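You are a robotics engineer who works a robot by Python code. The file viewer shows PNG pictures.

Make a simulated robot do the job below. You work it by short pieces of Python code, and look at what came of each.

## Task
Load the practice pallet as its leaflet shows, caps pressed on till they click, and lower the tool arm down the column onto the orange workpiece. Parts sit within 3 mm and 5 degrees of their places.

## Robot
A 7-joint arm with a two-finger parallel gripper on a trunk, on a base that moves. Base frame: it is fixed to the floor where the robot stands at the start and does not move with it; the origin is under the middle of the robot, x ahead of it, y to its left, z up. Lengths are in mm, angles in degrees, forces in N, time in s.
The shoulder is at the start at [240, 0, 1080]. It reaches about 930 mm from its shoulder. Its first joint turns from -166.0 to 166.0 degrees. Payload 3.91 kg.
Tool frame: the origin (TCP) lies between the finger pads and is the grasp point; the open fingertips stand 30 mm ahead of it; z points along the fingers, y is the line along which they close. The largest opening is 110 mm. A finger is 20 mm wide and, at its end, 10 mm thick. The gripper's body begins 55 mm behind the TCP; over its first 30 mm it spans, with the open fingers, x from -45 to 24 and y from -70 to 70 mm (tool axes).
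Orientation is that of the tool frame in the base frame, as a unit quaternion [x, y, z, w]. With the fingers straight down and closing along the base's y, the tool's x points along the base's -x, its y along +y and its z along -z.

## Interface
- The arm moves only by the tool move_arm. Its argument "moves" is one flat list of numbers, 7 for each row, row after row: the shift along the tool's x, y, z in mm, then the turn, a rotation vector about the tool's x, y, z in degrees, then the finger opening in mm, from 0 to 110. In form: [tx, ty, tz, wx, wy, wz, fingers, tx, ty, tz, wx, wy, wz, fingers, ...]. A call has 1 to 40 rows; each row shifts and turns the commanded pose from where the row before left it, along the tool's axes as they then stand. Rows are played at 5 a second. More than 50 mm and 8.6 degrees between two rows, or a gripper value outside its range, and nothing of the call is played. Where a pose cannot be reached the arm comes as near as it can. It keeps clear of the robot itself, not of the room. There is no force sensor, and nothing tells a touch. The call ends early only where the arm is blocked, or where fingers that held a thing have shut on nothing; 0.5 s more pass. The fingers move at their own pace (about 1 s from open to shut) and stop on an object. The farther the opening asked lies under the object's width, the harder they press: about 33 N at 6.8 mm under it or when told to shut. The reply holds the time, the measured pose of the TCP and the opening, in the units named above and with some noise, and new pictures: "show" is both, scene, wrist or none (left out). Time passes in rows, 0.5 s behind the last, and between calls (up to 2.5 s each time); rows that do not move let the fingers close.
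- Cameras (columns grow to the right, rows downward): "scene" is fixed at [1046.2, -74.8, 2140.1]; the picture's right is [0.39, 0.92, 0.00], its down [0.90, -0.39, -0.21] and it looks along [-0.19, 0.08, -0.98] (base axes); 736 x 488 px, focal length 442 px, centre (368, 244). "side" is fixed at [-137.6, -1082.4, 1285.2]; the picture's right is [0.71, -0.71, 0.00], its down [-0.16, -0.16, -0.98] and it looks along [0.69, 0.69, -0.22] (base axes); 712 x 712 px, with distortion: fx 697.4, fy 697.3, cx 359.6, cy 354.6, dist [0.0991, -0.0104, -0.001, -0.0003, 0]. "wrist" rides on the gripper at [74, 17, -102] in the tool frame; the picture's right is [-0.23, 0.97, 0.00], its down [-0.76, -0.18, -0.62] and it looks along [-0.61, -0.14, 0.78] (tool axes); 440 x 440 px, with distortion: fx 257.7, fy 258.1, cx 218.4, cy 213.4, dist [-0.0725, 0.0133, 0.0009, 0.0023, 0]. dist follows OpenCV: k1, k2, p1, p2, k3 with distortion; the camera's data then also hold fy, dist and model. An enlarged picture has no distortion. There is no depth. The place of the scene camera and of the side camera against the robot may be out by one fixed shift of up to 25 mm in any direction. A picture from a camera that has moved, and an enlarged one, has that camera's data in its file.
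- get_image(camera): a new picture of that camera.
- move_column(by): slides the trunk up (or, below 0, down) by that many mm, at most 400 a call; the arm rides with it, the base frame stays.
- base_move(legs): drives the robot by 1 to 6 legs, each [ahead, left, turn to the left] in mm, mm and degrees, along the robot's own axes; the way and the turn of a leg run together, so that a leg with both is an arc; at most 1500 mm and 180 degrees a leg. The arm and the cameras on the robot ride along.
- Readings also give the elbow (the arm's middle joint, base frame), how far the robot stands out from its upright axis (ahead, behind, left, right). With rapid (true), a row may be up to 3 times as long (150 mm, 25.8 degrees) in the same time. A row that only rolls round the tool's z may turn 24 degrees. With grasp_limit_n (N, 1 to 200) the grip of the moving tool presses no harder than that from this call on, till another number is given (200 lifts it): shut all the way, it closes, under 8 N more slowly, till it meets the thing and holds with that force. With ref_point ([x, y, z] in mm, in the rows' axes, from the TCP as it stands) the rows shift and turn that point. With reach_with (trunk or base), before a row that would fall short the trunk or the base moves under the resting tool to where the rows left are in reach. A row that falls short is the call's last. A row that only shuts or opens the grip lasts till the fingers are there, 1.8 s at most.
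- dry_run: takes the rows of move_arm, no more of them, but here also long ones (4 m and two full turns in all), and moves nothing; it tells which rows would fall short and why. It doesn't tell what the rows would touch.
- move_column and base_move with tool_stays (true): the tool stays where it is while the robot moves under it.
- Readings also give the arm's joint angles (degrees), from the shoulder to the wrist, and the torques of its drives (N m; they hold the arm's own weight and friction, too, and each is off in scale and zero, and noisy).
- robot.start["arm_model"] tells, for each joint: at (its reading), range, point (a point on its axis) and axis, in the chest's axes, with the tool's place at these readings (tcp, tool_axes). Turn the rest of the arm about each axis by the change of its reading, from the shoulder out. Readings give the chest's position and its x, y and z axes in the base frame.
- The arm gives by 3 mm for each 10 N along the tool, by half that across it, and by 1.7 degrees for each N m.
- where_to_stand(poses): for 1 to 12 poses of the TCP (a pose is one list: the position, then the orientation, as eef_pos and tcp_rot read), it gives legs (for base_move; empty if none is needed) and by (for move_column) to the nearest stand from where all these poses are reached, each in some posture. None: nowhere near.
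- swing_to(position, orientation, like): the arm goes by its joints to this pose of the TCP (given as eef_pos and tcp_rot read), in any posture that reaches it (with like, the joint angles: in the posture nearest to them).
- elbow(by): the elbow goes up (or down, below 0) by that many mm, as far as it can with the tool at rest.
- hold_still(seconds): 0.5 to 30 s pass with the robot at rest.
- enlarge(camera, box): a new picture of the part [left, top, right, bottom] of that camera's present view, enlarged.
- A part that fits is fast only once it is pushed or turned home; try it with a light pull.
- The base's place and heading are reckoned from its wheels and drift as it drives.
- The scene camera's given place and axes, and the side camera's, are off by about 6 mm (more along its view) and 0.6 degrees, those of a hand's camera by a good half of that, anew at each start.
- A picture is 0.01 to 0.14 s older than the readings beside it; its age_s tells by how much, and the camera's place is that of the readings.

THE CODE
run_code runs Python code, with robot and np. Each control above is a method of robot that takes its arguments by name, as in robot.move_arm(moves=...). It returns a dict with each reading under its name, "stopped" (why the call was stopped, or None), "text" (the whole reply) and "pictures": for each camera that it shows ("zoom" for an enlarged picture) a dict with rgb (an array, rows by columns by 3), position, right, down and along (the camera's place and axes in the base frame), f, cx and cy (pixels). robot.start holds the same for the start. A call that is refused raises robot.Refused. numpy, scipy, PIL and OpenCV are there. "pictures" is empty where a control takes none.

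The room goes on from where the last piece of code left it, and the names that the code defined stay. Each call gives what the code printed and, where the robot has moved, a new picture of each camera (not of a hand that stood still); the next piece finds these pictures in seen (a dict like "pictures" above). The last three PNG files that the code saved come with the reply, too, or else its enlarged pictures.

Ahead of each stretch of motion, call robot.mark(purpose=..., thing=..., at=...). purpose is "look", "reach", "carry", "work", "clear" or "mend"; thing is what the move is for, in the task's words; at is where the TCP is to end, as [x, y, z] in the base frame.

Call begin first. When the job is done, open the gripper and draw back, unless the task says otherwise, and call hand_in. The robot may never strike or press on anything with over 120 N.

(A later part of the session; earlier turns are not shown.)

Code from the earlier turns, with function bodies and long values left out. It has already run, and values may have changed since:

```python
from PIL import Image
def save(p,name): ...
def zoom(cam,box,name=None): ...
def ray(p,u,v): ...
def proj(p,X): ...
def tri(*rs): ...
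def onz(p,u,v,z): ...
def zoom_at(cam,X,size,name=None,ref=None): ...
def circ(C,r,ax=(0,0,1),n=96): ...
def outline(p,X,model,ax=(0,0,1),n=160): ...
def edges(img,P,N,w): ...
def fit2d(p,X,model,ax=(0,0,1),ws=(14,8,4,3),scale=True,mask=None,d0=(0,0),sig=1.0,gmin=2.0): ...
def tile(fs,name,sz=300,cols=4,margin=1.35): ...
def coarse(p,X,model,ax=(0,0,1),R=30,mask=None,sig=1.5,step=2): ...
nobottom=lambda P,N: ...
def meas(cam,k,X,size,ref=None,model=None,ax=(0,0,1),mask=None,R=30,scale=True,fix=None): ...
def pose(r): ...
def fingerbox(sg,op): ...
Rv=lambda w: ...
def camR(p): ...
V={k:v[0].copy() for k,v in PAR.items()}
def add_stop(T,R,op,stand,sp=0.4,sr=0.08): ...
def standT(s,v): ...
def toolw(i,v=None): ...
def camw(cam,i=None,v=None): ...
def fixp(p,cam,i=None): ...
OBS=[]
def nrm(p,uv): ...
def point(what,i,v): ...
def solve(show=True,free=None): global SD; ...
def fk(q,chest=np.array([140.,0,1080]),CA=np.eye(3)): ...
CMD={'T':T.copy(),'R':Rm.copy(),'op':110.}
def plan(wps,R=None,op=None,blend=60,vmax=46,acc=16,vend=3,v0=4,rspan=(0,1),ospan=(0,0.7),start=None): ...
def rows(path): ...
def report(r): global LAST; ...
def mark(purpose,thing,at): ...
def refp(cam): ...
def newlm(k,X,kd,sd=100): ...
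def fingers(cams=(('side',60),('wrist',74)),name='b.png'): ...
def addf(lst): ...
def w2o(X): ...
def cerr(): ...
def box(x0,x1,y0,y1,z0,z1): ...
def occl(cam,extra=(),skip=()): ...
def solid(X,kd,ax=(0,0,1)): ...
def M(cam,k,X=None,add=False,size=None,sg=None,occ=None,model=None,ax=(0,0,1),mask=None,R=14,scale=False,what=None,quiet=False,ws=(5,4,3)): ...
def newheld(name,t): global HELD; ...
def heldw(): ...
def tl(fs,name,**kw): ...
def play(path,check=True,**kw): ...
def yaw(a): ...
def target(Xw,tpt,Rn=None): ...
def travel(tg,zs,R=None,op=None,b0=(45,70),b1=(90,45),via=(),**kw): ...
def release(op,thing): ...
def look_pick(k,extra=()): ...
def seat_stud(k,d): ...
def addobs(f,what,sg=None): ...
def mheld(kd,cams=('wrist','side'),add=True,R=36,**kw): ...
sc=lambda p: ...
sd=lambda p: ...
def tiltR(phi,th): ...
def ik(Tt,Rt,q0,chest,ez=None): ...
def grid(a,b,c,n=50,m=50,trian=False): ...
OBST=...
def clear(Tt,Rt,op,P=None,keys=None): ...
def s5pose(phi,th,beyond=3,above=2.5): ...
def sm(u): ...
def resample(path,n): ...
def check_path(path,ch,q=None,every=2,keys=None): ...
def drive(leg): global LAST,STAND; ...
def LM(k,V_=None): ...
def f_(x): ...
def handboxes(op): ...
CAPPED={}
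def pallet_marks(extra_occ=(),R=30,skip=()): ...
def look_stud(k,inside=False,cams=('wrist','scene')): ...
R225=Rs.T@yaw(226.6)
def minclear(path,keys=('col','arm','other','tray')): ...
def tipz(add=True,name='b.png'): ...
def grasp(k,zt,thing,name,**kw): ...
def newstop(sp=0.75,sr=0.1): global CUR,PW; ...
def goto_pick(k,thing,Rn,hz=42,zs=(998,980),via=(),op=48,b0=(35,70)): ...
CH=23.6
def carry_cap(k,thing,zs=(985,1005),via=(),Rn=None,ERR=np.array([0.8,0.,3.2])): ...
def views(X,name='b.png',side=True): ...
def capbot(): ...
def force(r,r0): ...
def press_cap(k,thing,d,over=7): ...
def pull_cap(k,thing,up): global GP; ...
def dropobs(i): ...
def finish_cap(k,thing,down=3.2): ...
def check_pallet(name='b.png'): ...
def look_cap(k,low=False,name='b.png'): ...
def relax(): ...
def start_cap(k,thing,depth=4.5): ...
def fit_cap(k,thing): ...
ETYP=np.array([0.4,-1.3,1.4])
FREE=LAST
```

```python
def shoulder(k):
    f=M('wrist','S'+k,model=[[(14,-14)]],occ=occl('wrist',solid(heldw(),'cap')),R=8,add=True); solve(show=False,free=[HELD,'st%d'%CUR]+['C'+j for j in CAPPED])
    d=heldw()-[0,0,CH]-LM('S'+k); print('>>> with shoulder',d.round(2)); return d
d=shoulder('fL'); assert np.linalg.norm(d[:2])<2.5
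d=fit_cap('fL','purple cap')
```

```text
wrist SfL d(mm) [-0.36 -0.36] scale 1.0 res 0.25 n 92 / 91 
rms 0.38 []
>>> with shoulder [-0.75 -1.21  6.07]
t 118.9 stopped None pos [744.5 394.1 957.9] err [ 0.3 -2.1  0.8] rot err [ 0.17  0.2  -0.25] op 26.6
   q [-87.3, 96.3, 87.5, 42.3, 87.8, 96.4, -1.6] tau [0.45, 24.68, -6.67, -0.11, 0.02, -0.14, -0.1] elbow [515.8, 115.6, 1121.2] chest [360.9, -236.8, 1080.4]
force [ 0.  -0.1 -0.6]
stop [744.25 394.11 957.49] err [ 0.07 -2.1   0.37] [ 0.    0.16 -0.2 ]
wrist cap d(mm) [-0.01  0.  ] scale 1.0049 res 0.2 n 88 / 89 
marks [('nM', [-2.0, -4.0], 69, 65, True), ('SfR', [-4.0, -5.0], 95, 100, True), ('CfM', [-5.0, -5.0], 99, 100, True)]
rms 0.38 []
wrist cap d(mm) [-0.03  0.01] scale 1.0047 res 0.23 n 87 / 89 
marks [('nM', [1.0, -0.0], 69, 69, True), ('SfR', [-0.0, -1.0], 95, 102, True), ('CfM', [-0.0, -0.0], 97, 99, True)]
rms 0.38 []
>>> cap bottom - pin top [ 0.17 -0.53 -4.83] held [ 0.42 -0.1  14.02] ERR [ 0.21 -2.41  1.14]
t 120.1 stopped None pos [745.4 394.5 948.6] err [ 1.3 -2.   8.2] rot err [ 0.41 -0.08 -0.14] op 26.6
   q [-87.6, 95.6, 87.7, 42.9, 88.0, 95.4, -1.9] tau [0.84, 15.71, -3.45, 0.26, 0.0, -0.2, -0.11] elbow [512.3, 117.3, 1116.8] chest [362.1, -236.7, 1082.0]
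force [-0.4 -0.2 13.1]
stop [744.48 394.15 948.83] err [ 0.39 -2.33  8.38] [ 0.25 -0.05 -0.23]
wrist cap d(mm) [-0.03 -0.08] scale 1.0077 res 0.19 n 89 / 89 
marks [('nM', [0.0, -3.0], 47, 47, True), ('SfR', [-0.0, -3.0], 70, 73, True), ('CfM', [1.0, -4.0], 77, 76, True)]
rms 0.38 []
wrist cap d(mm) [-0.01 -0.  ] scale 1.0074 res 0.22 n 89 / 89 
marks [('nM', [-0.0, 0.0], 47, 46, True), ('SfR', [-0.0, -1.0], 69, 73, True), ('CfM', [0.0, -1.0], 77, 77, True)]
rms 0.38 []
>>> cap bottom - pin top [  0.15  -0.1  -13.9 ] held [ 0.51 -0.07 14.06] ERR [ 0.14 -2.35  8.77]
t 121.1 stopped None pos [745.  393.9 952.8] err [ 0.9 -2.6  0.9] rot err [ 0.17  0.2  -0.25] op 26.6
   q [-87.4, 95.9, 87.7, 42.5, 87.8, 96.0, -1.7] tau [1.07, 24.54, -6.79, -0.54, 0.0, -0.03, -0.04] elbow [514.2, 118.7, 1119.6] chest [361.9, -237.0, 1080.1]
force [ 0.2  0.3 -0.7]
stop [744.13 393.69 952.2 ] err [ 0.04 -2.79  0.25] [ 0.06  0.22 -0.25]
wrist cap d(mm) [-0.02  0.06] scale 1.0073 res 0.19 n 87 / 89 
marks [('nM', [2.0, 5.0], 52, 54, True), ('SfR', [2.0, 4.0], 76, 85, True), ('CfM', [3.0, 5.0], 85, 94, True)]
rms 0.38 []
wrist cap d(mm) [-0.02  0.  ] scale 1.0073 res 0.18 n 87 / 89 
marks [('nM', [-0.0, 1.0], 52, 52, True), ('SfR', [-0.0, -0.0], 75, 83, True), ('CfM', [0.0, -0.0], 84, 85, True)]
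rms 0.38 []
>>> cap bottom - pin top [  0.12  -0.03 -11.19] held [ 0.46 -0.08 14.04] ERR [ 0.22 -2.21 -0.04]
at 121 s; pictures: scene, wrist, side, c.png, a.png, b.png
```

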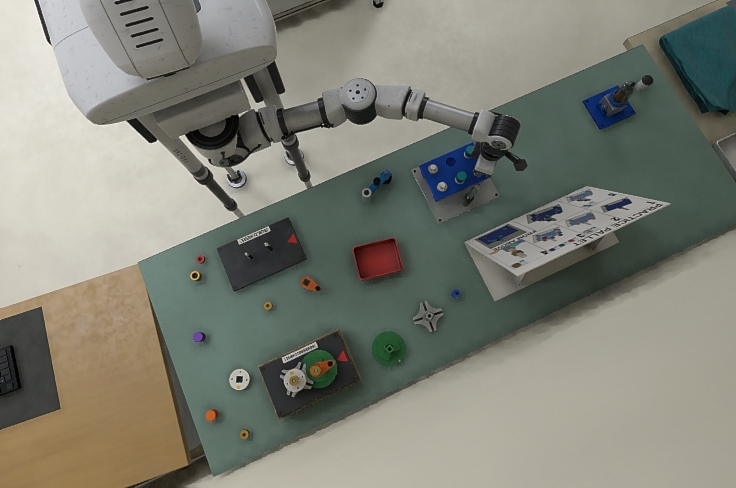

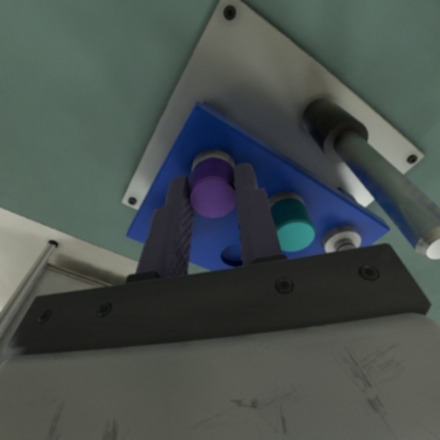

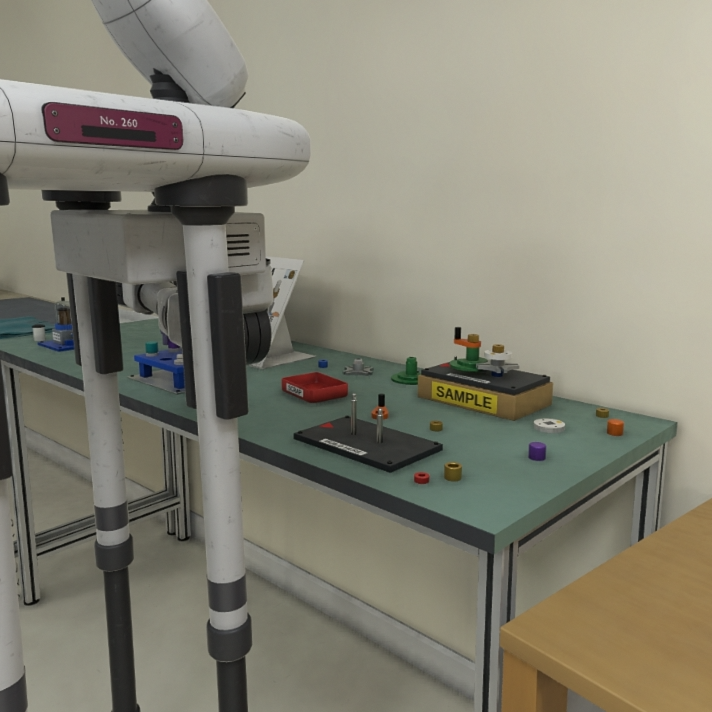

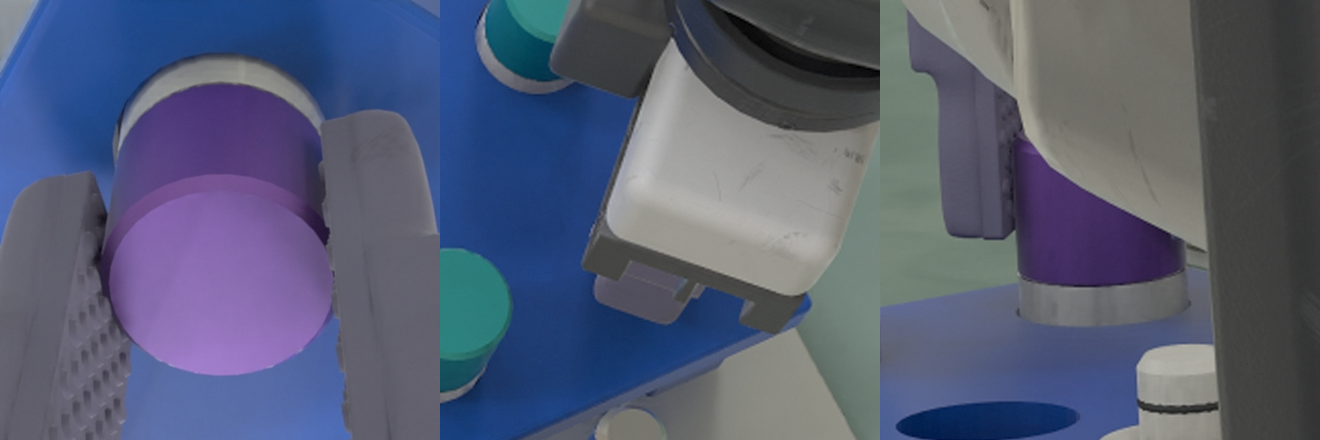

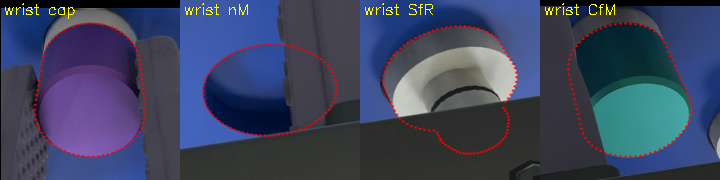

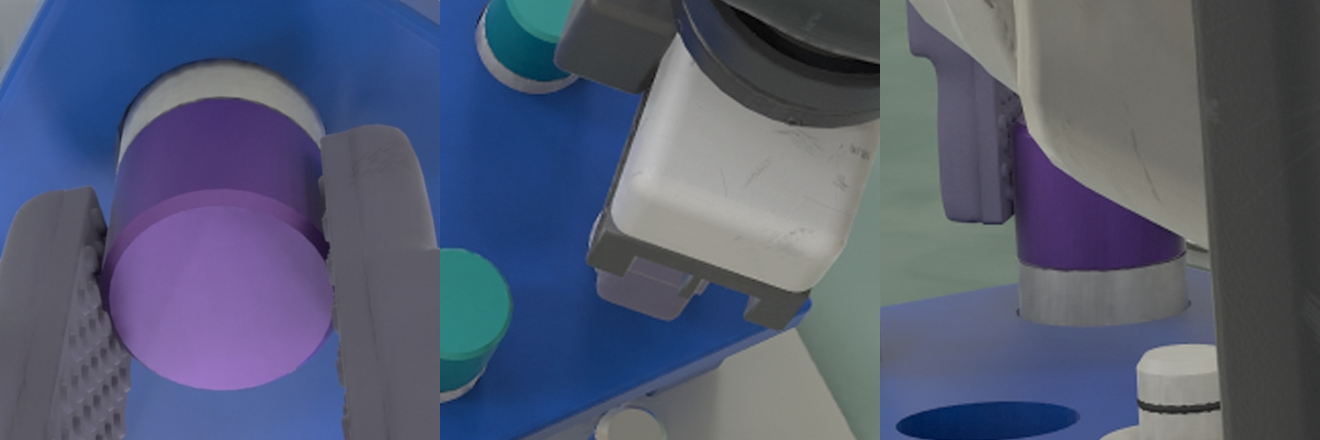

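```python
OBST['other']=np.vstack([OBST['other'],circ([1076,-301,955],47,n=30),circ([1075,-240,945],50,n=30),grid(np.array([1000,-400,922.]),np.array([1160,-400,922.]),np.array([1000,-150,922.]),15,25)])
finish_cap('fL','purple cap',down=3.8)
def goto_pick(k,thing,Rn,hz=42,zs=(998,980),via=(),op=48,b0=(35,70),ERR=np.array([-0.8,-1.5,0.6])):
    tg=w2o(LM(k)+[0,0,hz])-ERR
    path=travel(tg,zs,R=Rn,op=op,b0=b0,b1=(100,48),via=via,rspan=(0.1,0.9)); mc=minclear(path+[(tg-[0,0,hz-14],Rn,op)]); print('clearance',mc); assert mc>8
    d=robot.dry_run(moves=rows(path+[(tg-[0,0,hz-12],Rn,op)]))['text']; assert 'every row' in d, d
    mark('reach',thing,tg-[0,0,hz-14]); play(path)
goto_pick('o','orange cap',R225,zs=(1005,975),op=44,via=[[745,220,1005],[920,-380,990]])
look_pick('o'); check_pallet()
```

```text
t 121.7 stopped None pos [745.  394.  950.1] err [ 0.9 -2.5  2. ] rot err [ 0.17  0.2  -0.25] op 26.6
   q [-87.5, 95.7, 87.8, 42.7, 87.9, 95.7, -1.8] tau [0.86, 23.14, -6.51, -0.22, -0.03, -0.09, -0.05] elbow [515.5, 118.4, 1119.4] chest [361.8, -237.0, 1080.3]
t 122.4 stopped None pos [744.6 395.1 949.2] err [ 0.5 -1.4  1.1] rot err [ 0.17  0.2  -0.25] op 43.9
   q [-87.5, 95.6, 87.8, 42.8, 87.9, 95.6, -1.9] tau [0.76, 24.14, -6.63, -0.32, 0.01, -0.07, -0.07] elbow [512.5, 121.6, 1116.4] chest [361.9, -236.9, 1080.2]
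clearance 18
t 128.4 stopped None pos [1076.4 -567.   913.4] err [-2.  -2.2  0.1] rot err [ 0.17  0.2  -0.25] op 43.9
   q [7.7, 97.1, 100.3, 41.2, 77.6, 88.8, -94.4] tau [0.52, 24.57, -6.22, -1.47, 0.09, -0.12, -0.1] elbow [809.8, -320.6, 1119.3] chest [361.9, -237.0, 1079.8]
stop [1075.54 -567.69  913.04] err [-2.87 -2.86 -0.27] [ 0.05  0.11 -0.21]
wrist o d(mm) [0.71 0.73] scale 1.0083 res 0.26 n 158 / 160 
side o d(mm) [ 0.14 -0.05] scale 1.0 res 0.27 n 159 / 160 
rms 0.38 []
o [1075.65 -560.29] +- [0.61 0.45]
zt [848.36] +- [0.25]
st50 [ 0.14  0.7  -0.27  0.01 -0.    0.  ] +- [0.45 0.39 0.68 0.1  0.1  0.1 ]
good True top in tool [ 1.65  1.17 40.91] ERR [-2.73 -2.15 -0.54]
scene CnL d(mm) [ 0.09 -0.11] scale 1.0 res 0.23 n 160 / 160 
scene CfL d(mm) [0.02 0.14] scale 1.0 res 0.26 n 154 / 160 
scene CfM d(mm) [ 0.03 -0.04] scale 1.0 res 0.23 n 158 / 160 
scene SfR d(mm) [ 0.11 -0.04] scale 1.0 res 0.26 n 139 / 160 
scene SnR d(mm) [-0.29 -0.22] scale 1.0 res 0.24 n 100 / 160 
side CnL d(mm) [0.08 0.25] scale 1.0 res 0.26 n 125 / 160 
side CfL d(mm) [ 0.18 -0.47] scale 1.0 res 0.28 n 126 / 160 
rms 0.38 []
CnL [678.19 397.68 935.24] +- [0.08 0.05 0.09]
CfM [739.85 339.1  935.47] +- [0.08 0.09 0.13]
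CfL [737.7  399.01 935.44] +- [0.15 0.19 0.23]
at 128 s; pictures: scene, wrist, side, a.png, b.png
```

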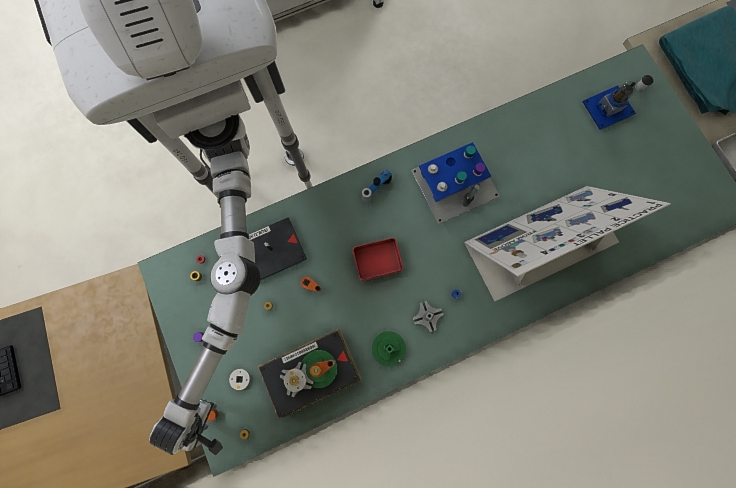

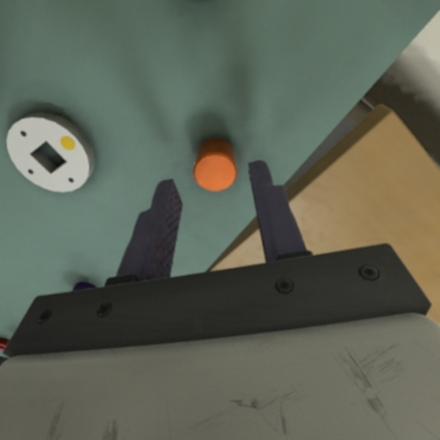

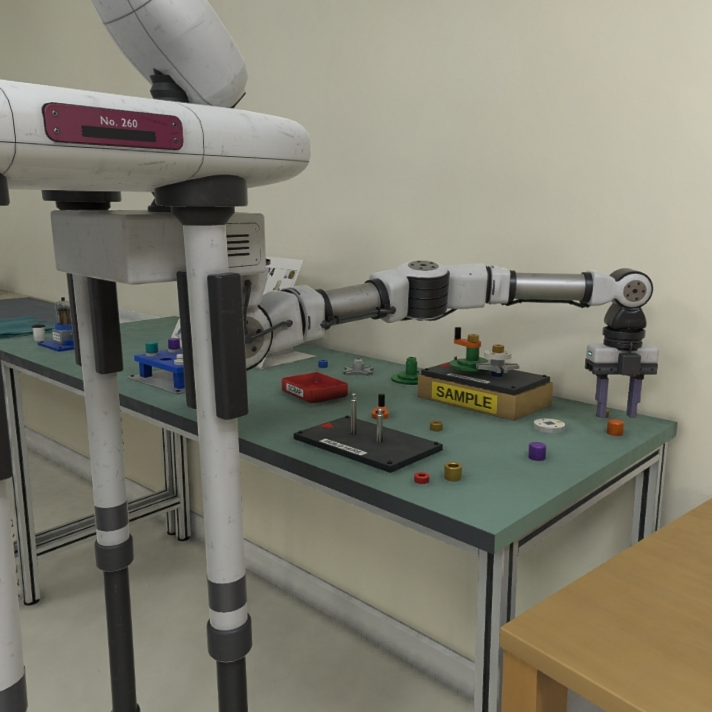

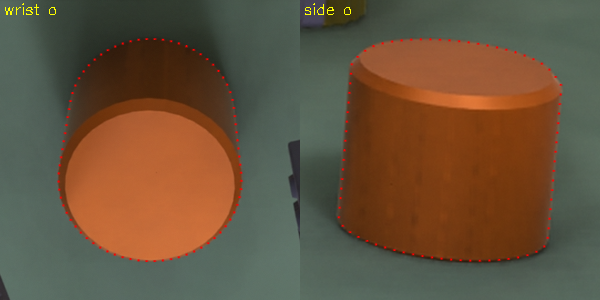

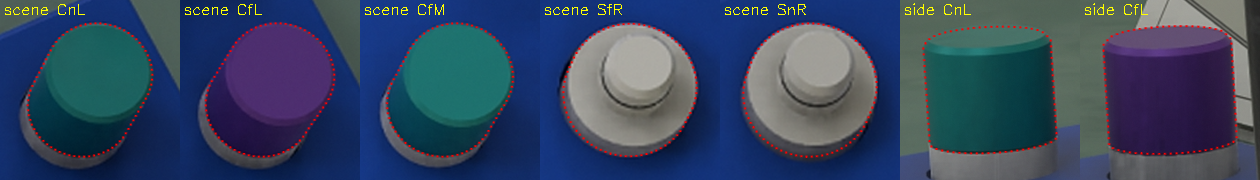

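```python
grasp('o',13.3,'orange cap','c4'); assert 24<LAST['opening']<29
ETYP=np.array([0.6,-0.8,1.6])
d=carry_cap('fR','orange cap',zs=(975,1003),ERR=ETYP,via=[[920,-380,990]]); FREE=LAST
d=shoulder('fR'); print(minclear([(CMD['T']-[0,0,22],CMD['R'],44)]))
```

```text
t 130.3 stopped None pos [1079.9 -568.2  886.4] err [-0.4 -3.8  0.7] rot err [ 0.17  0.2  -0.25] op 26.9
   q [8.3, 95.0, 101.1, 40.0, 78.3, 86.9, -93.8] tau [1.04, 24.43, -6.13, -1.26, -0.05, -0.07, -0.08] elbow [809.9, -327.3, 1106.6] chest [361.9, -236.9, 1079.9]
stop [1078.68 -567.95  885.92] err [-1.66 -3.52  0.23] [ 0.11  0.11 -0.09]
top in tool [ 0.24 -1.7  14.07]
wrist cap d(mm) [0.04 0.58] scale 1.0068 res 0.25 n 90 / 91 
side cap d(mm) [-0.71 -0.03] scale 1.0 res 0.31 n 85 / 85 
tip 1 dz mm 0.25 True
tip -1 dz mm 0.37 True
rms 0.37 []
c4 [-0.15 -0.04 13.62] +- [0.15 0.07 0.19]
st51 [-0.38  0.6  -0.35 -0.   -0.    0.  ] +- [0.66 0.33 0.26 0.1  0.1  0.1 ]
wrist cap d(mm) [-0.    0.05] scale 1.0065 res 0.16 n 90 / 91 
side cap d(mm) [-0.04  0.01] scale 1.0 res 0.3 n 83 / 83 
tip 1 dz mm -0.04 False
tip -1 dz mm 0.08 True
rms 0.37 []
c4 [-0.19 -0.05 13.6 ] +- [0.15 0.07 0.19]
st51 [-0.38  0.6  -0.35 -0.   -0.    0.  ] +- [0.66 0.33 0.26 0.1  0.1  0.1 ]
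clearance 45
t 135.7 stopped None pos [747.5 274.  969.2] err [-0.2 -2.3  2.2] rot err [ 0.17  0.2  -0.25] op 26.9
   q [-101.7, 97.6, 85.0, 81.1, 83.5, 96.2, -26.3] tau [0.58, 19.73, -9.72, -0.72, 0.0, -0.13, -0.09] elbow [425.7, 116.8, 1127.9] chest [361.9, -236.9, 1080.2]
stop [747.48 273.45 968.01] err [-0.23 -2.83  1.03] [ 0.04  0.13 -0.21]
wrist cap d(mm) [-0.02  0.02] scale 1.0059 res 0.18 n 90 / 90 
marks [('nM', [-2.0, 4.0], 160, 160, True), ('CnL', [-1.0, 4.0], 94, 94, True), ('CfM', [-4.0, 6.0], 158, 160, True), ('CfL', [-1.0, 4.0], 107, 108, True)]
rms 0.38 []
wrist cap d(mm) [-0.02  0.  ] scale 1.006 res 0.21 n 90 / 90 
marks [('nM', [-0.0, 0.0], 160, 160, True), ('CnL', [0.0, 1.0], 94, 94, True), ('CfM', [-1.0, 0.0], 156, 160, True), ('CfL', [1.0, 1.0], 106, 107, True)]
rms 0.37 []
>>> cap bottom - pin top [-0.09 -2.13  5.49] held [-0.2  -0.08 13.6 ] ERR [ 0.54 -2.96  1.08]
wrist SfR d(mm) [-0.02  0.01] scale 1.0 res 0.25 n 91 / 93 
rms 0.37 []
>>> with shoulder [-0.08 -2.12  5.48]
30
at 136 s; pictures: scene, wrist, side, a.png, b.png
```

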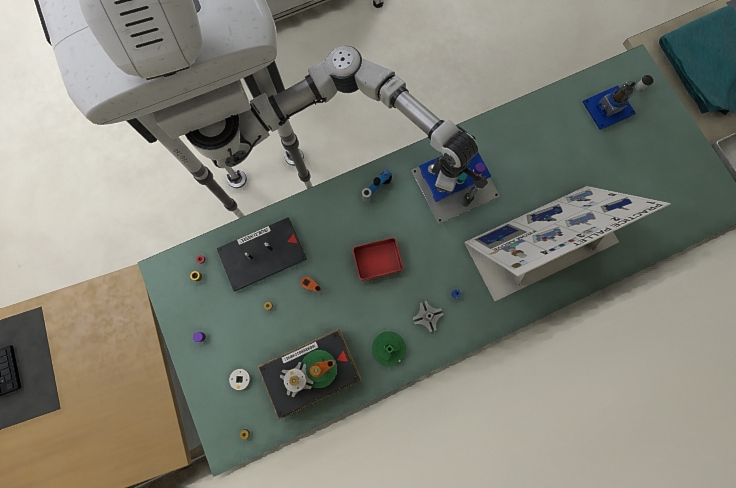

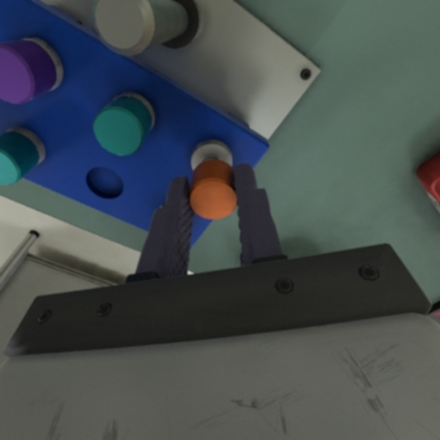

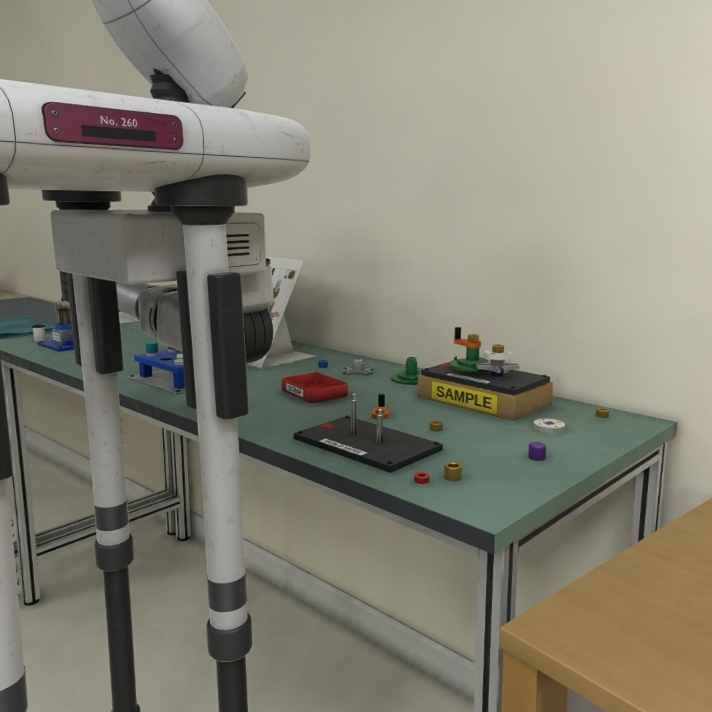

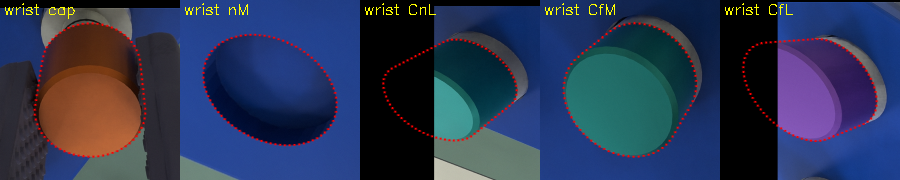

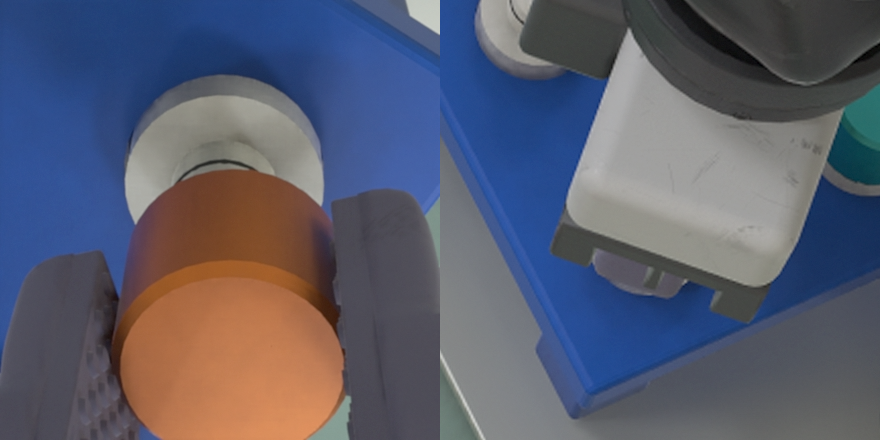

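```python
ETYP=np.array([0.5,-2.1,1.4])
d=fit_cap('fR','orange cap')
```

```text
t 136.6 stopped None pos [748.6 275.  958. ] err [ 0.8 -3.   1. ] rot err [ 0.17  0.2  -0.25] op 26.9
   q [-101.7, 96.8, 85.7, 81.1, 84.1, 95.4, -26.3] tau [0.91, 20.09, -9.69, -0.47, 0.04, -0.16, -0.12] elbow [425.1, 118.2, 1125.4] chest [361.9, -236.9, 1080.2]
force [-0.1 -0.1 -0.2]
stop [748.37 275.07 958.25] err [ 0.54 -2.9   1.25] [ 0.05  0.13 -0.23]
wrist cap d(mm) [0. 0.] scale 1.0058 res 0.17 n 89 / 90 
marks [('nM', [-5.0, 2.0], 160, 160, True), ('CnL', [-5.0, 2.0], 78, 79, True), ('CfM', [-4.0, 2.0], 120, 160, True), ('CfL', [-4.0, 0.0], 80, 93, True)]
rms 0.37 []
wrist cap d(mm) [ 0.02 -0.01] scale 1.0058 res 0.22 n 90 / 90 
marks [('nM', [-0.0, 0.0], 160, 160, True), ('CnL', [-1.0, 1.0], 77, 78, True), ('CfM', [-3.0, -1.0], 121, 160, True), ('CfL', [-1.0, -0.0], 84, 91, True)]
rms 0.38 []
>>> cap bottom - pin top [ 0.31 -0.91 -4.54] held [-0.19 -0.04 13.61] ERR [ 0.78 -3.43  1.05]
t 138.0 stopped None pos [748.9 274.4 948.7] err [ 1.2 -4.   8.7] rot err [ 0.35 -0.23 -0.25] op 26.9
   q [-102.0, 96.0, 86.2, 81.6, 84.8, 94.3, -26.3] tau [-0.04, 11.45, -2.15, -0.21, 0.24, 0.15, -0.07] elbow [421.7, 121.6, 1122.7] chest [360.7, -237.2, 1081.8]
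force [ 1.3 -0.5 19. ]
stop [747.89 274.48 948.64] err [ 0.22 -3.94  8.61] [ 0.29 -0.17 -0.23]
wrist cap d(mm) [-0.02 -0.09] scale 1.0119 res 0.2 n 87 / 91 
marks [('nM', [0.0, 2.0], 160, 160, True), ('CnL', [-0.0, 2.0], 60, 60, True), ('CfM', [-0.0, 0.0], 158, 160, True), ('CfL', [0.0, -1.0], 74, 74, True)]
rms 0.38 []
wrist cap d(mm) [-0.01 -0.03] scale 1.0121 res 0.17 n 88 / 91 
marks [('nM', [0.0, -0.0], 160, 160, True), ('CnL', [-0.0, 1.0], 60, 60, True), ('CfM', [-1.0, -1.0], 156, 160, True), ('CfL', [-0.0, -1.0], 72, 74, True)]
rms 0.38 []
>>> cap bottom - pin top [ -0.56  -0.86 -14.33] held [-0.06 -0.03 13.65] ERR [-0.1  -3.98  8.26]
t 139.0 stopped None pos [747.2 275.4 952.5] err [-0.5 -3.   1. ] rot err [ 0.17  0.2  -0.03] op 26.9
   q [-102.0, 96.4, 86.1, 81.4, 84.4, 94.9, -26.2] tau [0.92, 20.15, -9.52, -1.14, 0.05, 0.0, -0.03] elbow [422.1, 120.4, 1124.4] chest [362.0, -237.2, 1080.4]
force [ 0.6 -0.1 -0.3]
stop [746.68 275.4  951.98] err [-1.   -3.03  0.44] [ 0.03  0.16 -0.14]
wrist cap d(mm) [0.   0.18] scale 1.0107 res 0.22 n 90 / 91 
marks [('nM', [-6.0, 7.0], 157, 160, True), ('CnL', [-8.0, 6.0], 67, 69, True), ('CfM', [-11.0, 4.0], 102, 160, True), ('CfL', [-7.0, 2.0], 74, 83, True)]
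rms 0.43 [(('wrist', 55, 'CfM'), [3.3, 0.2])]
wrist cap d(mm) [-0.01 -0.02] scale 1.0125 res 0.19 n 88 / 90 
marks [('nM', [0.0, 1.0], 160, 160, True), ('CnL', [-1.0, 2.0], 66, 67, True), ('CfM', [-2.0, -0.0], 119, 160, False), ('CfL', [-1.0, -1.0], 74, 80, True)]
rms 0.4 []
>>> cap bottom - pin top [ -1.24  -0.7  -11.44] held [-0.2  -0.06 13.6 ] ERR [-0.58 -3.67 -0.4 ]
at 139 s; pictures: scene, wrist, side, c.png, a.png, b.png
```

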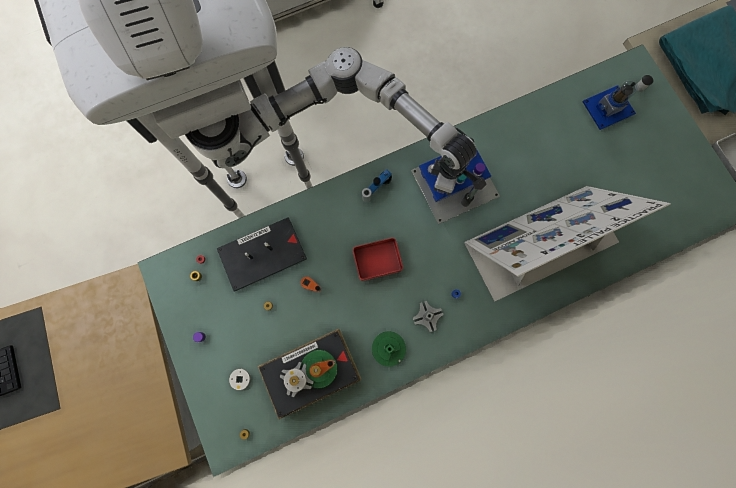

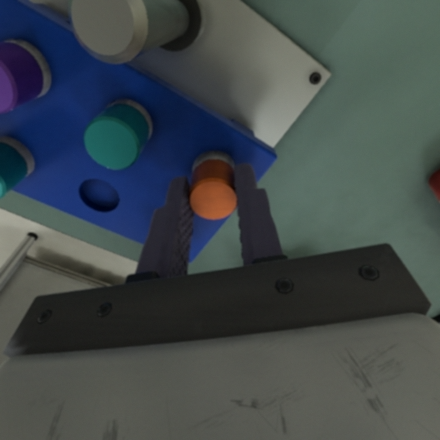

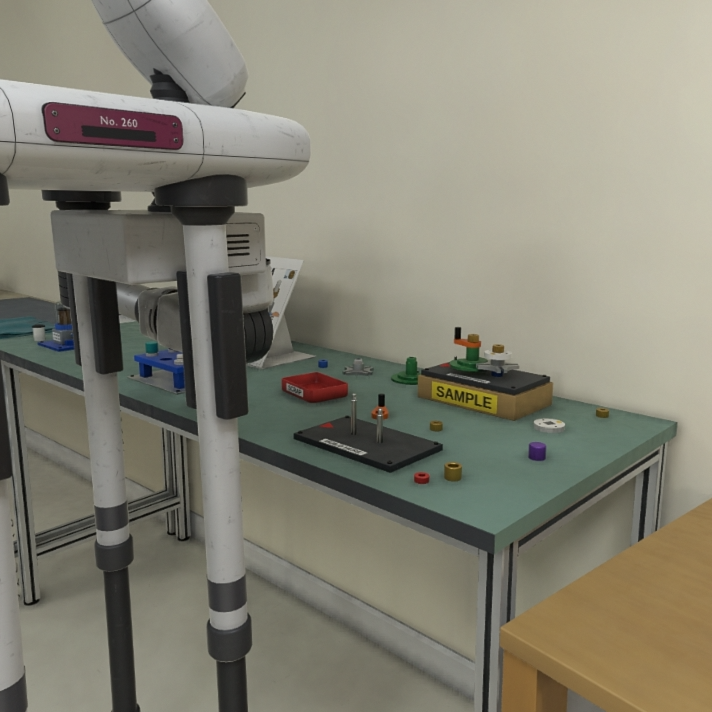

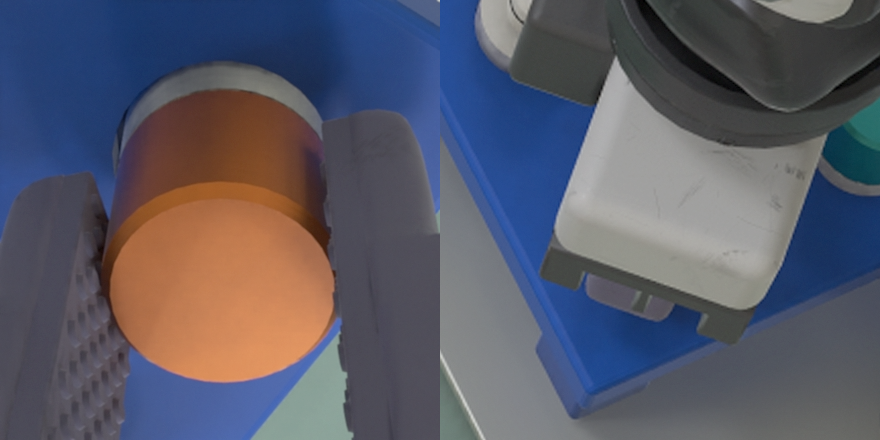

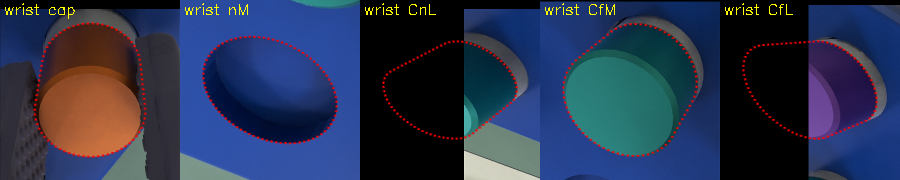

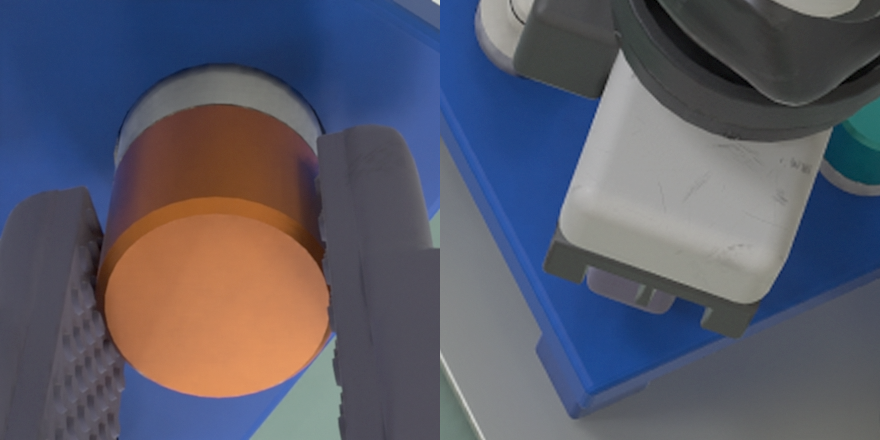

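```python
def finish_cap(k,thing,down=3.8):
    off=(heldw()-LM(k))*[1,1,0]; dropobs(CUR); g=CMD['T']-[0,0,down]-0.6*off; mark('work',thing,g); play([(g,CMD['R'],0.)])
    release(44,thing); CAPPED[k]=True
    newlm('C'+k,LM(k)+[0,0,30.9],'cap',sd=np.array([1,1,0.7]))
finish_cap('fR','orange cap')
goto_pick('p1','purple cap',R225,zs=(1003,985),op=44,ERR=np.array([-1.5,-3,0.3]))
look_pick('p1'); check_pallet()
```

```text
t 139.8 stopped None pos [747.4 276.1 950. ] err [-0.6 -2.6  2.3] rot err [ 0.21  0.09 -0.03] op 26.9
   q [-102.0, 95.2, 85.3, 81.5, 85.7, 95.4, -26.3] tau [0.86, 19.66, -8.96, -0.34, -0.12, -0.02, -0.07] elbow [421.1, 124.9, 1117.2] chest [361.1, -236.7, 1082.7]
t 140.5 stopped None pos [746.7 276.  947.6] err [-1.3 -2.7 -0.1] rot err [ 0.21  0.09 -0.03] op 43.9
   q [-102.0, 95.2, 85.4, 81.6, 85.7, 95.3, -26.4] tau [0.77, 19.78, -9.53, -0.77, 0.01, -0.06, -0.06] elbow [424.2, 121.6, 1113.6] chest [361.2, -236.7, 1082.6]
clearance 44
t 145.6 stopped None pos [ 867.6 -532.   914.9] err [-0.3 -3.7  1.3] rot err [ 0.21  0.09 -0.03] op 43.9
   q [-15.8, 102.3, 94.1, 102.9, 78.8, 83.6, -132.4] tau [1.01, 16.63, -9.49, -1.37, 0.11, -0.11, -0.09] elbow [809.1, -178.3, 1153.2] chest [362.3, -237.1, 1080.2]
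stop [ 866.63 -531.91  913.93] err [-1.25 -3.62  0.37] [ 0.18  0.16 -0.24]
wrist p1 d(mm) [0.07 0.34] scale 0.9994 res 0.24 n 158 / 160 
side p1 d(mm) [ 0.1 -0.1] scale 1.0 res 0.26 n 159 / 160 
rms 0.37 []
p1 [ 864.3  -526.29] +- [0.54 0.36]
zt [848.32] +- [0.24]
st56 [ 0.2   0.1  -0.12  0.   -0.   -0.  ] +- [0.42 0.33 0.67 0.1  0.1  0.1 ]
good True top in tool [-0.04 -0.43 41.98] ERR [-1.05 -3.53  0.24]
scene CnL d(mm) [ 0.09 -0.08] scale 1.0 res 0.21 n 160 / 160 
scene CfL d(mm) [ 0.01 -0.03] scale 1.0 res 0.25 n 155 / 160 
scene CfM d(mm) [-0.06 -0.02] scale 1.0 res 0.21 n 160 / 160 
scene CfR d(mm) [-0.12 -0.52] scale 1.0 res 0.26 n 157 / 160 
scene SnR d(mm) [-0.29 -0.21] scale 1.0 res 0.23 n 100 / 160 
side CnL d(mm) [0.08 0.24] scale 1.0 res 0.25 n 122 / 160 
side CfL d(mm) [-0.13 -0.18] scale 1.0 res 0.27 n 127 / 160 
rms 0.37 []
CnL [678.16 397.71 935.2 ] +- [0.07 0.04 0.07]
CfM [739.87 339.18 935.47] +- [0.05 0.04 0.08]
CfL [737.73 399.01 935.33] +- [0.08 0.08 0.13]
CfR [740.54 279.78 935.29] +- [0.25 0.27 0.67]
at 146 s; pictures: scene, wrist, side, a.png, b.png
```

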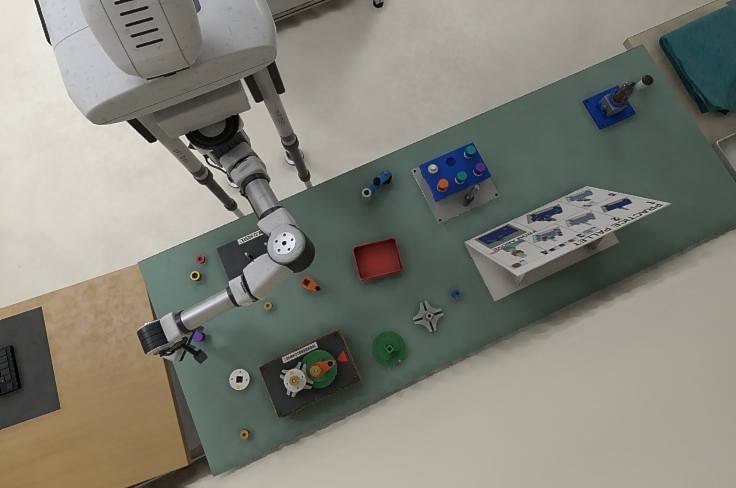

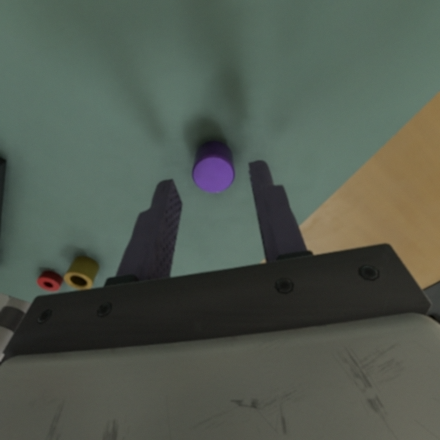

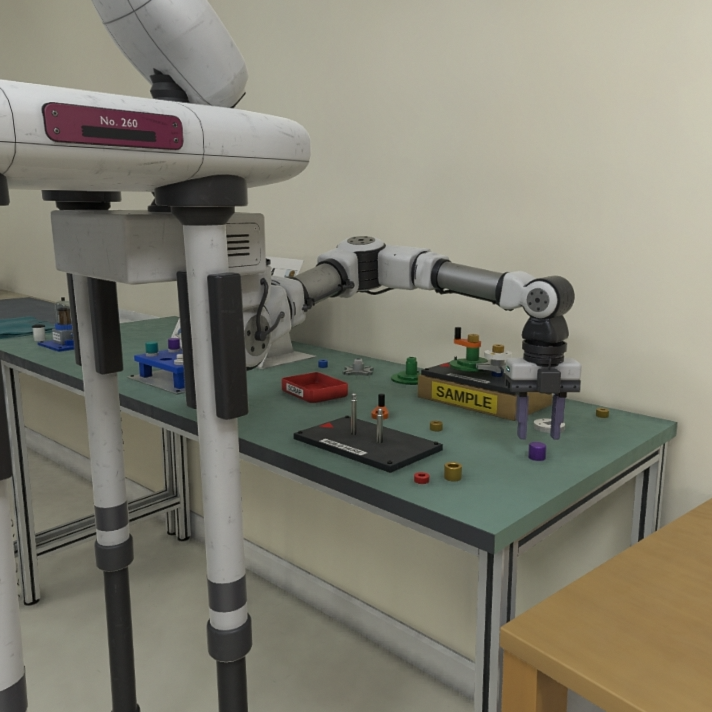

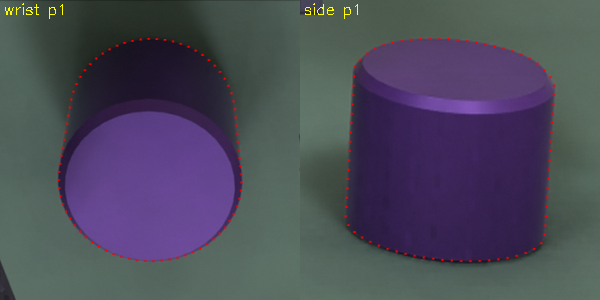

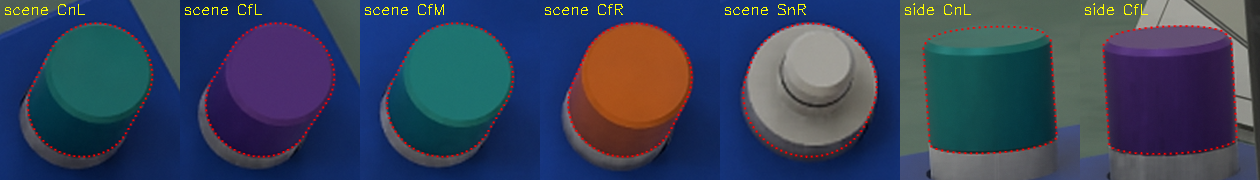

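```python
grasp('p1',13.3,'purple cap','c5'); assert 24<LAST['opening']<29
ETYP=np.array([0.4,-3.,1.2])
d=carry_cap('nR','purple cap',zs=(990,1003),ERR=ETYP); FREE=LAST
d=shoulder('nR')
```

```text
t 147.1 stopped None pos [ 866.8 -530.3  886.8] err [-0.7 -2.4  1.9] rot err [ 0.27  0.24 -0.03] op 26.6
   q [-15.5, 100.4, 96.8, 103.4, 81.2, 81.4, -132.9] tau [1.08, 16.84, -9.38, -1.58, -0.04, 0.03, -0.04] elbow [812.9, -179.5, 1140.3] chest [362.3, -237.2, 1080.2]
stop [ 865.47 -531.27  886.1 ] err [-1.99 -3.35  1.22] [ 0.15  0.09 -0.18]
top in tool [ 0.52  0.79 14.28]
wrist cap d(mm) [0.1  1.05] scale 1.0093 res 0.21 n 88 / 89 
side cap d(mm) [ 0.5  -0.12] scale 1.0 res 0.24 n 86 / 88 
tip 1 dz mm 0.88 True
tip -1 dz mm 0.8 True
rms 0.37 []
c5 [ 0.01 -0.   13.17] +- [0.14 0.07 0.17]
st57 [-0.08 -0.4  -0.69  0.    0.   -0.  ] +- [0.62 0.37 0.29 0.1  0.1  0.1 ]
wrist cap d(mm) [-0.01  0.07] scale 1.0052 res 0.24 n 88 / 88 
side cap d(mm) [ 0.03 -0.02] scale 1.0 res 0.23 n 85 / 85 
tip 1 dz mm 0.11 True
tip -1 dz mm 0.07 True
rms 0.37 []
c5 [-0.03 -0.02 13.11] +- [0.14 0.07 0.17]
st57 [-0.09 -0.42 -0.74  0.    0.   -0.  ] +- [0.62 0.37 0.29 0.1  0.1  0.1 ]
clearance 53
t 152.3 stopped None pos [686.6 274.8 967.8] err [-0.2 -2.6  1. ] rot err [ 0.11  0.05 -0.03] op 26.6
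   q [-110.9, 97.3, 84.0, 88.1, 83.0, 96.2, -24.3] tau [0.52, 18.87, -9.81, -0.78, 0.06, -0.12, -0.08] elbow [368.3, 110.0, 1127.2] chest [360.7, -236.3, 1080.2]
stop [685.8  274.39 966.64] err [-1.   -2.98 -0.2 ] [ 0.09  0.04 -0.21]
wrist cap d(mm) [ 0.01 -0.03] scale 1.0047 res 0.24 n 88 / 89 
marks [('nM', [-2.0, 1.0], 159, 160, True), ('CnL', [-1.0, 1.0], 112, 112, True), ('CfR', [-4.0, 2.0], 129, 160, False), ('CfM', [-2.0, 4.0], 105, 103, True)]
rms 0.37 []
wrist cap d(mm) [-0.01  0.01] scale 1.0046 res 0.21 n 88 / 88 
marks [('nM', [1.0, 0.0], 159, 160, True), ('CnL', [0.0, 0.0], 109, 112, True), ('CfR', [-0.0, -1.0], 99, 160, False), ('CfM', [-0.0, 1.0], 105, 105, True)]
rms 0.38 []
>>> cap bottom - pin top [-0.78 -0.14  4.81] held [-0.01 -0.01 13.11] ERR [-0.37 -3.16  0.02]
wrist SnR d(mm) [0.3  0.11] scale 1.0 res 0.22 n 85 / 87 
rms 0.39 []
>>> with shoulder [-0.92 -0.05  4.55]
at 152 s; pictures: scene, wrist, side, a.png, b.png
```

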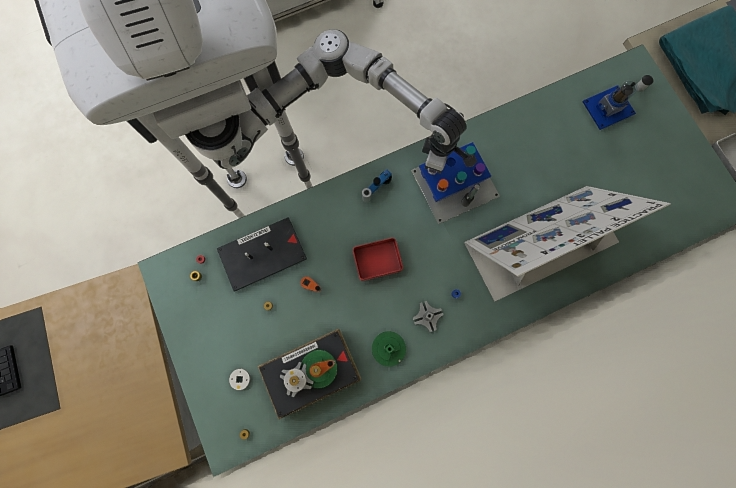

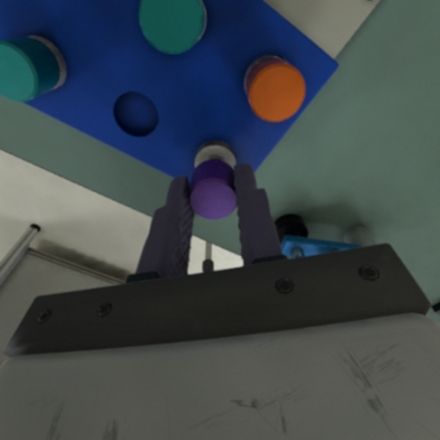

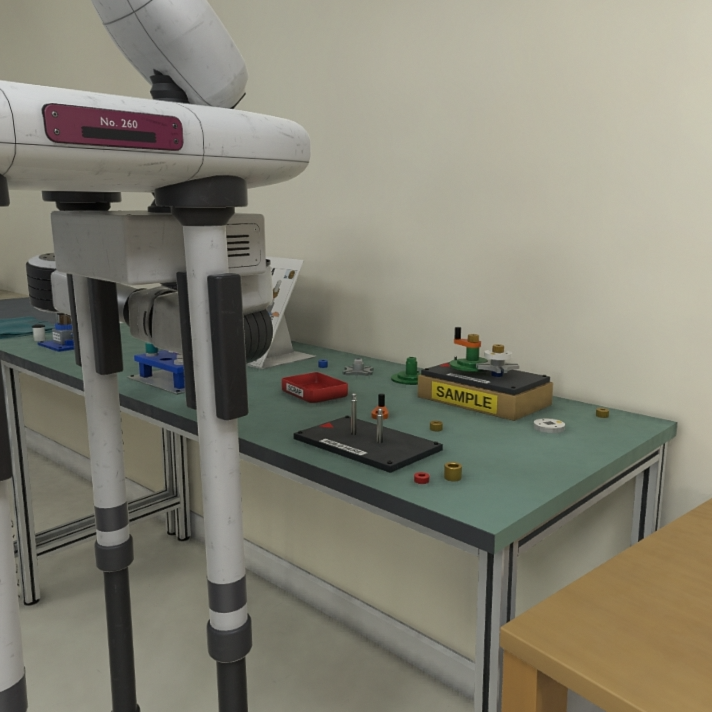

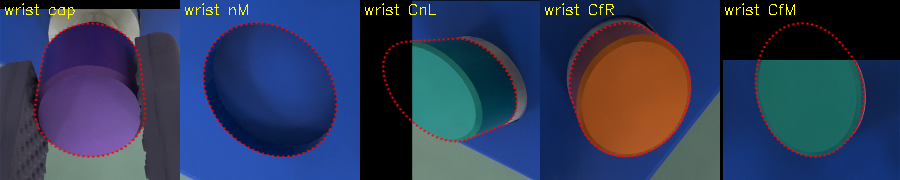

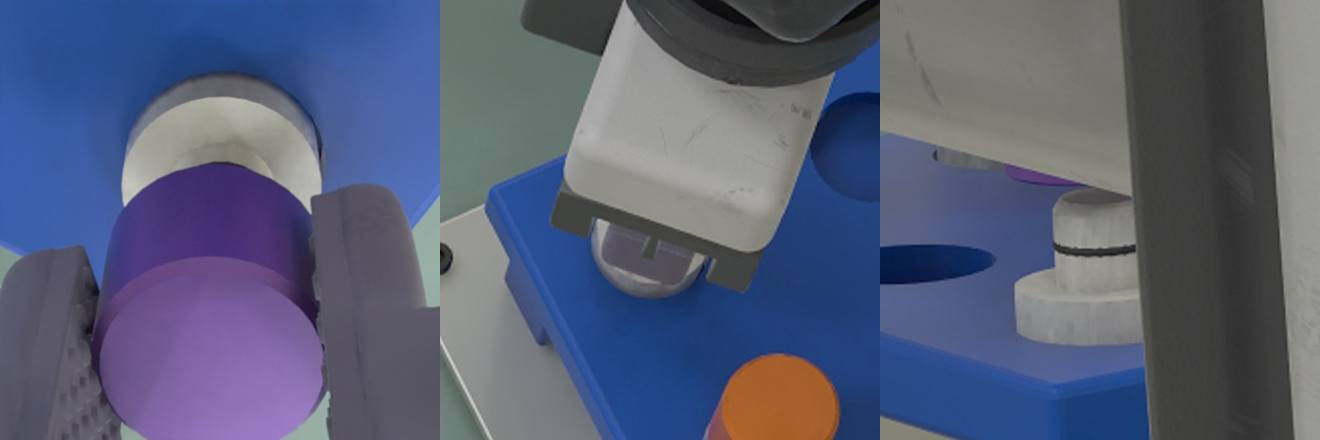

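```python
ETYP=np.array([0.,-3.2,0.5])
d=fit_cap('nR','purple cap')
```

```text
t 153.3 stopped None pos [687.9 275.3 960.1] err [ 0.4 -2.2  2.3] rot err [0.11 0.05 0.12] op 26.6
   q [-110.9, 96.7, 84.6, 88.2, 83.5, 95.5, -24.4] tau [0.7, 18.8, -9.54, -0.77, 0.15, -0.11, -0.08] elbow [370.3, 108.5, 1124.7] chest [360.7, -236.3, 1080.2]
force [ 0.1 -0.3  0.5]
stop [686.88 274.86 959.23] err [-0.59 -2.61  1.43] [ 0.07  0.   -0.1 ]
wrist cap d(mm) [ 0.03 -0.01] scale 1.0044 res 0.22 n 88 / 88 
marks [('nM', [-2.0, 2.0], 152, 160, False), ('CnL', [-2.0, 2.0], 86, 98, True), ('CfR', [1.0, -3.0], 87, 160, False), ('CfM', [-2.0, 1.0], 96, 107, True)]
rms 0.39 []
wrist cap d(mm) [ 0.01 -0.  ] scale 1.0043 res 0.23 n 88 / 88 
marks [('nM', [-0.0, -0.0], 160, 160, False), ('CnL', [-1.0, 0.0], 84, 97, True), ('CfR', [2.0, -4.0], 90, 160, False), ('CfM', [-0.0, -0.0], 103, 107, True)]
rms 0.39 []
>>> cap bottom - pin top [-0.15  0.44 -3.21] held [-0.    0.02 13.12] ERR [-0.45 -2.67  1.05]
t 154.4 stopped None pos [687.7 275.6 948.3] err [ 0.2 -1.7  8.8] rot err [ 0.24 -0.27 -0.14] op 26.6
   q [-111.1, 95.9, 85.4, 88.8, 84.4, 94.4, -24.5] tau [-0.29, 12.03, -2.69, -0.52, 0.39, 0.1, -0.1] elbow [363.9, 108.9, 1118.1] chest [361.0, -238.1, 1080.3]
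force [ 1.3 -1.  17.7]
stop [687.19 274.59 947.92] err [-0.36 -2.66  8.41] [ 0.25 -0.34 -0.22]
wrist cap d(mm) [ 0.07 -0.07] scale 1.0073 res 0.23 n 88 / 89 
marks [('nM', [-0.0, -4.0], 158, 160, True), ('CnL', [-1.0, -2.0], 70, 76, True), ('CfR', [2.0, -6.0], 89, 160, False), ('CfM', [-0.0, -2.0], 93, 105, True)]
rms 0.39 []
wrist cap d(mm) [0.03 0.03] scale 1.0064 res 0.21 n 88 / 88 
marks [('nM', [0.0, 0.0], 156, 160, False), ('CnL', [0.0, -0.0], 74, 76, True), ('CfR', [3.0, -4.0], 92, 160, False), ('CfM', [0.0, -0.0], 101, 105, True)]
rms 0.39 []
>>> cap bottom - pin top [  0.05   0.11 -13.82] held [ 0.02  0.07 13.14] ERR [-0.44 -2.78  8.76]
t 155.4 stopped None pos [686.6 275.9 952.2] err [-0.9 -1.4  1.2] rot err [-0.21 -0.09 -0.14] op 26.6
   q [-110.9, 96.2, 85.2, 88.3, 83.8, 94.9, -24.3] tau [-0.38, 20.07, -10.13, -1.77, 0.76, -0.06, -0.04] elbow [367.3, 110.1, 1123.4] chest [360.6, -237.0, 1078.8]
force [ 1.3 -2.7 -1.5]
stop [687.19 274.99 951.47] err [-0.36 -2.26  0.46] [-0.15 -0.06 -0.22]
wrist cap d(mm) [0.06 0.06] scale 1.0054 res 0.22 n 88 / 88 
marks [('nM', [-3.0, 4.0], 89, 160, False), ('CnL', [-7.0, 2.0], 65, 81, True), ('CfR', [3.0, -3.0], 75, 160, False), ('CfM', [-6.0, -1.0], 67, 106, True)]
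rms 0.39 []
wrist cap d(mm) [ 0.06 -0.  ] scale 1.0057 res 0.24 n 87 / 88 
marks [('nM', [1.0, 2.0], 111, 160, False), ('CnL', [-2.0, 0.0], 67, 80, True), ('CfR', [8.0, -0.0], 77, 160, False), ('CfM', [2.0, 1.0], 86, 105, True)]
rms 0.39 []
>>> cap bottom - pin top [  0.22   0.32 -11.7 ] held [-0.04  0.09 13.13] ERR [-0.21 -2.43 -0.65]
at 155 s; pictures: scene, wrist, side, c.png, a.png, b.png
```

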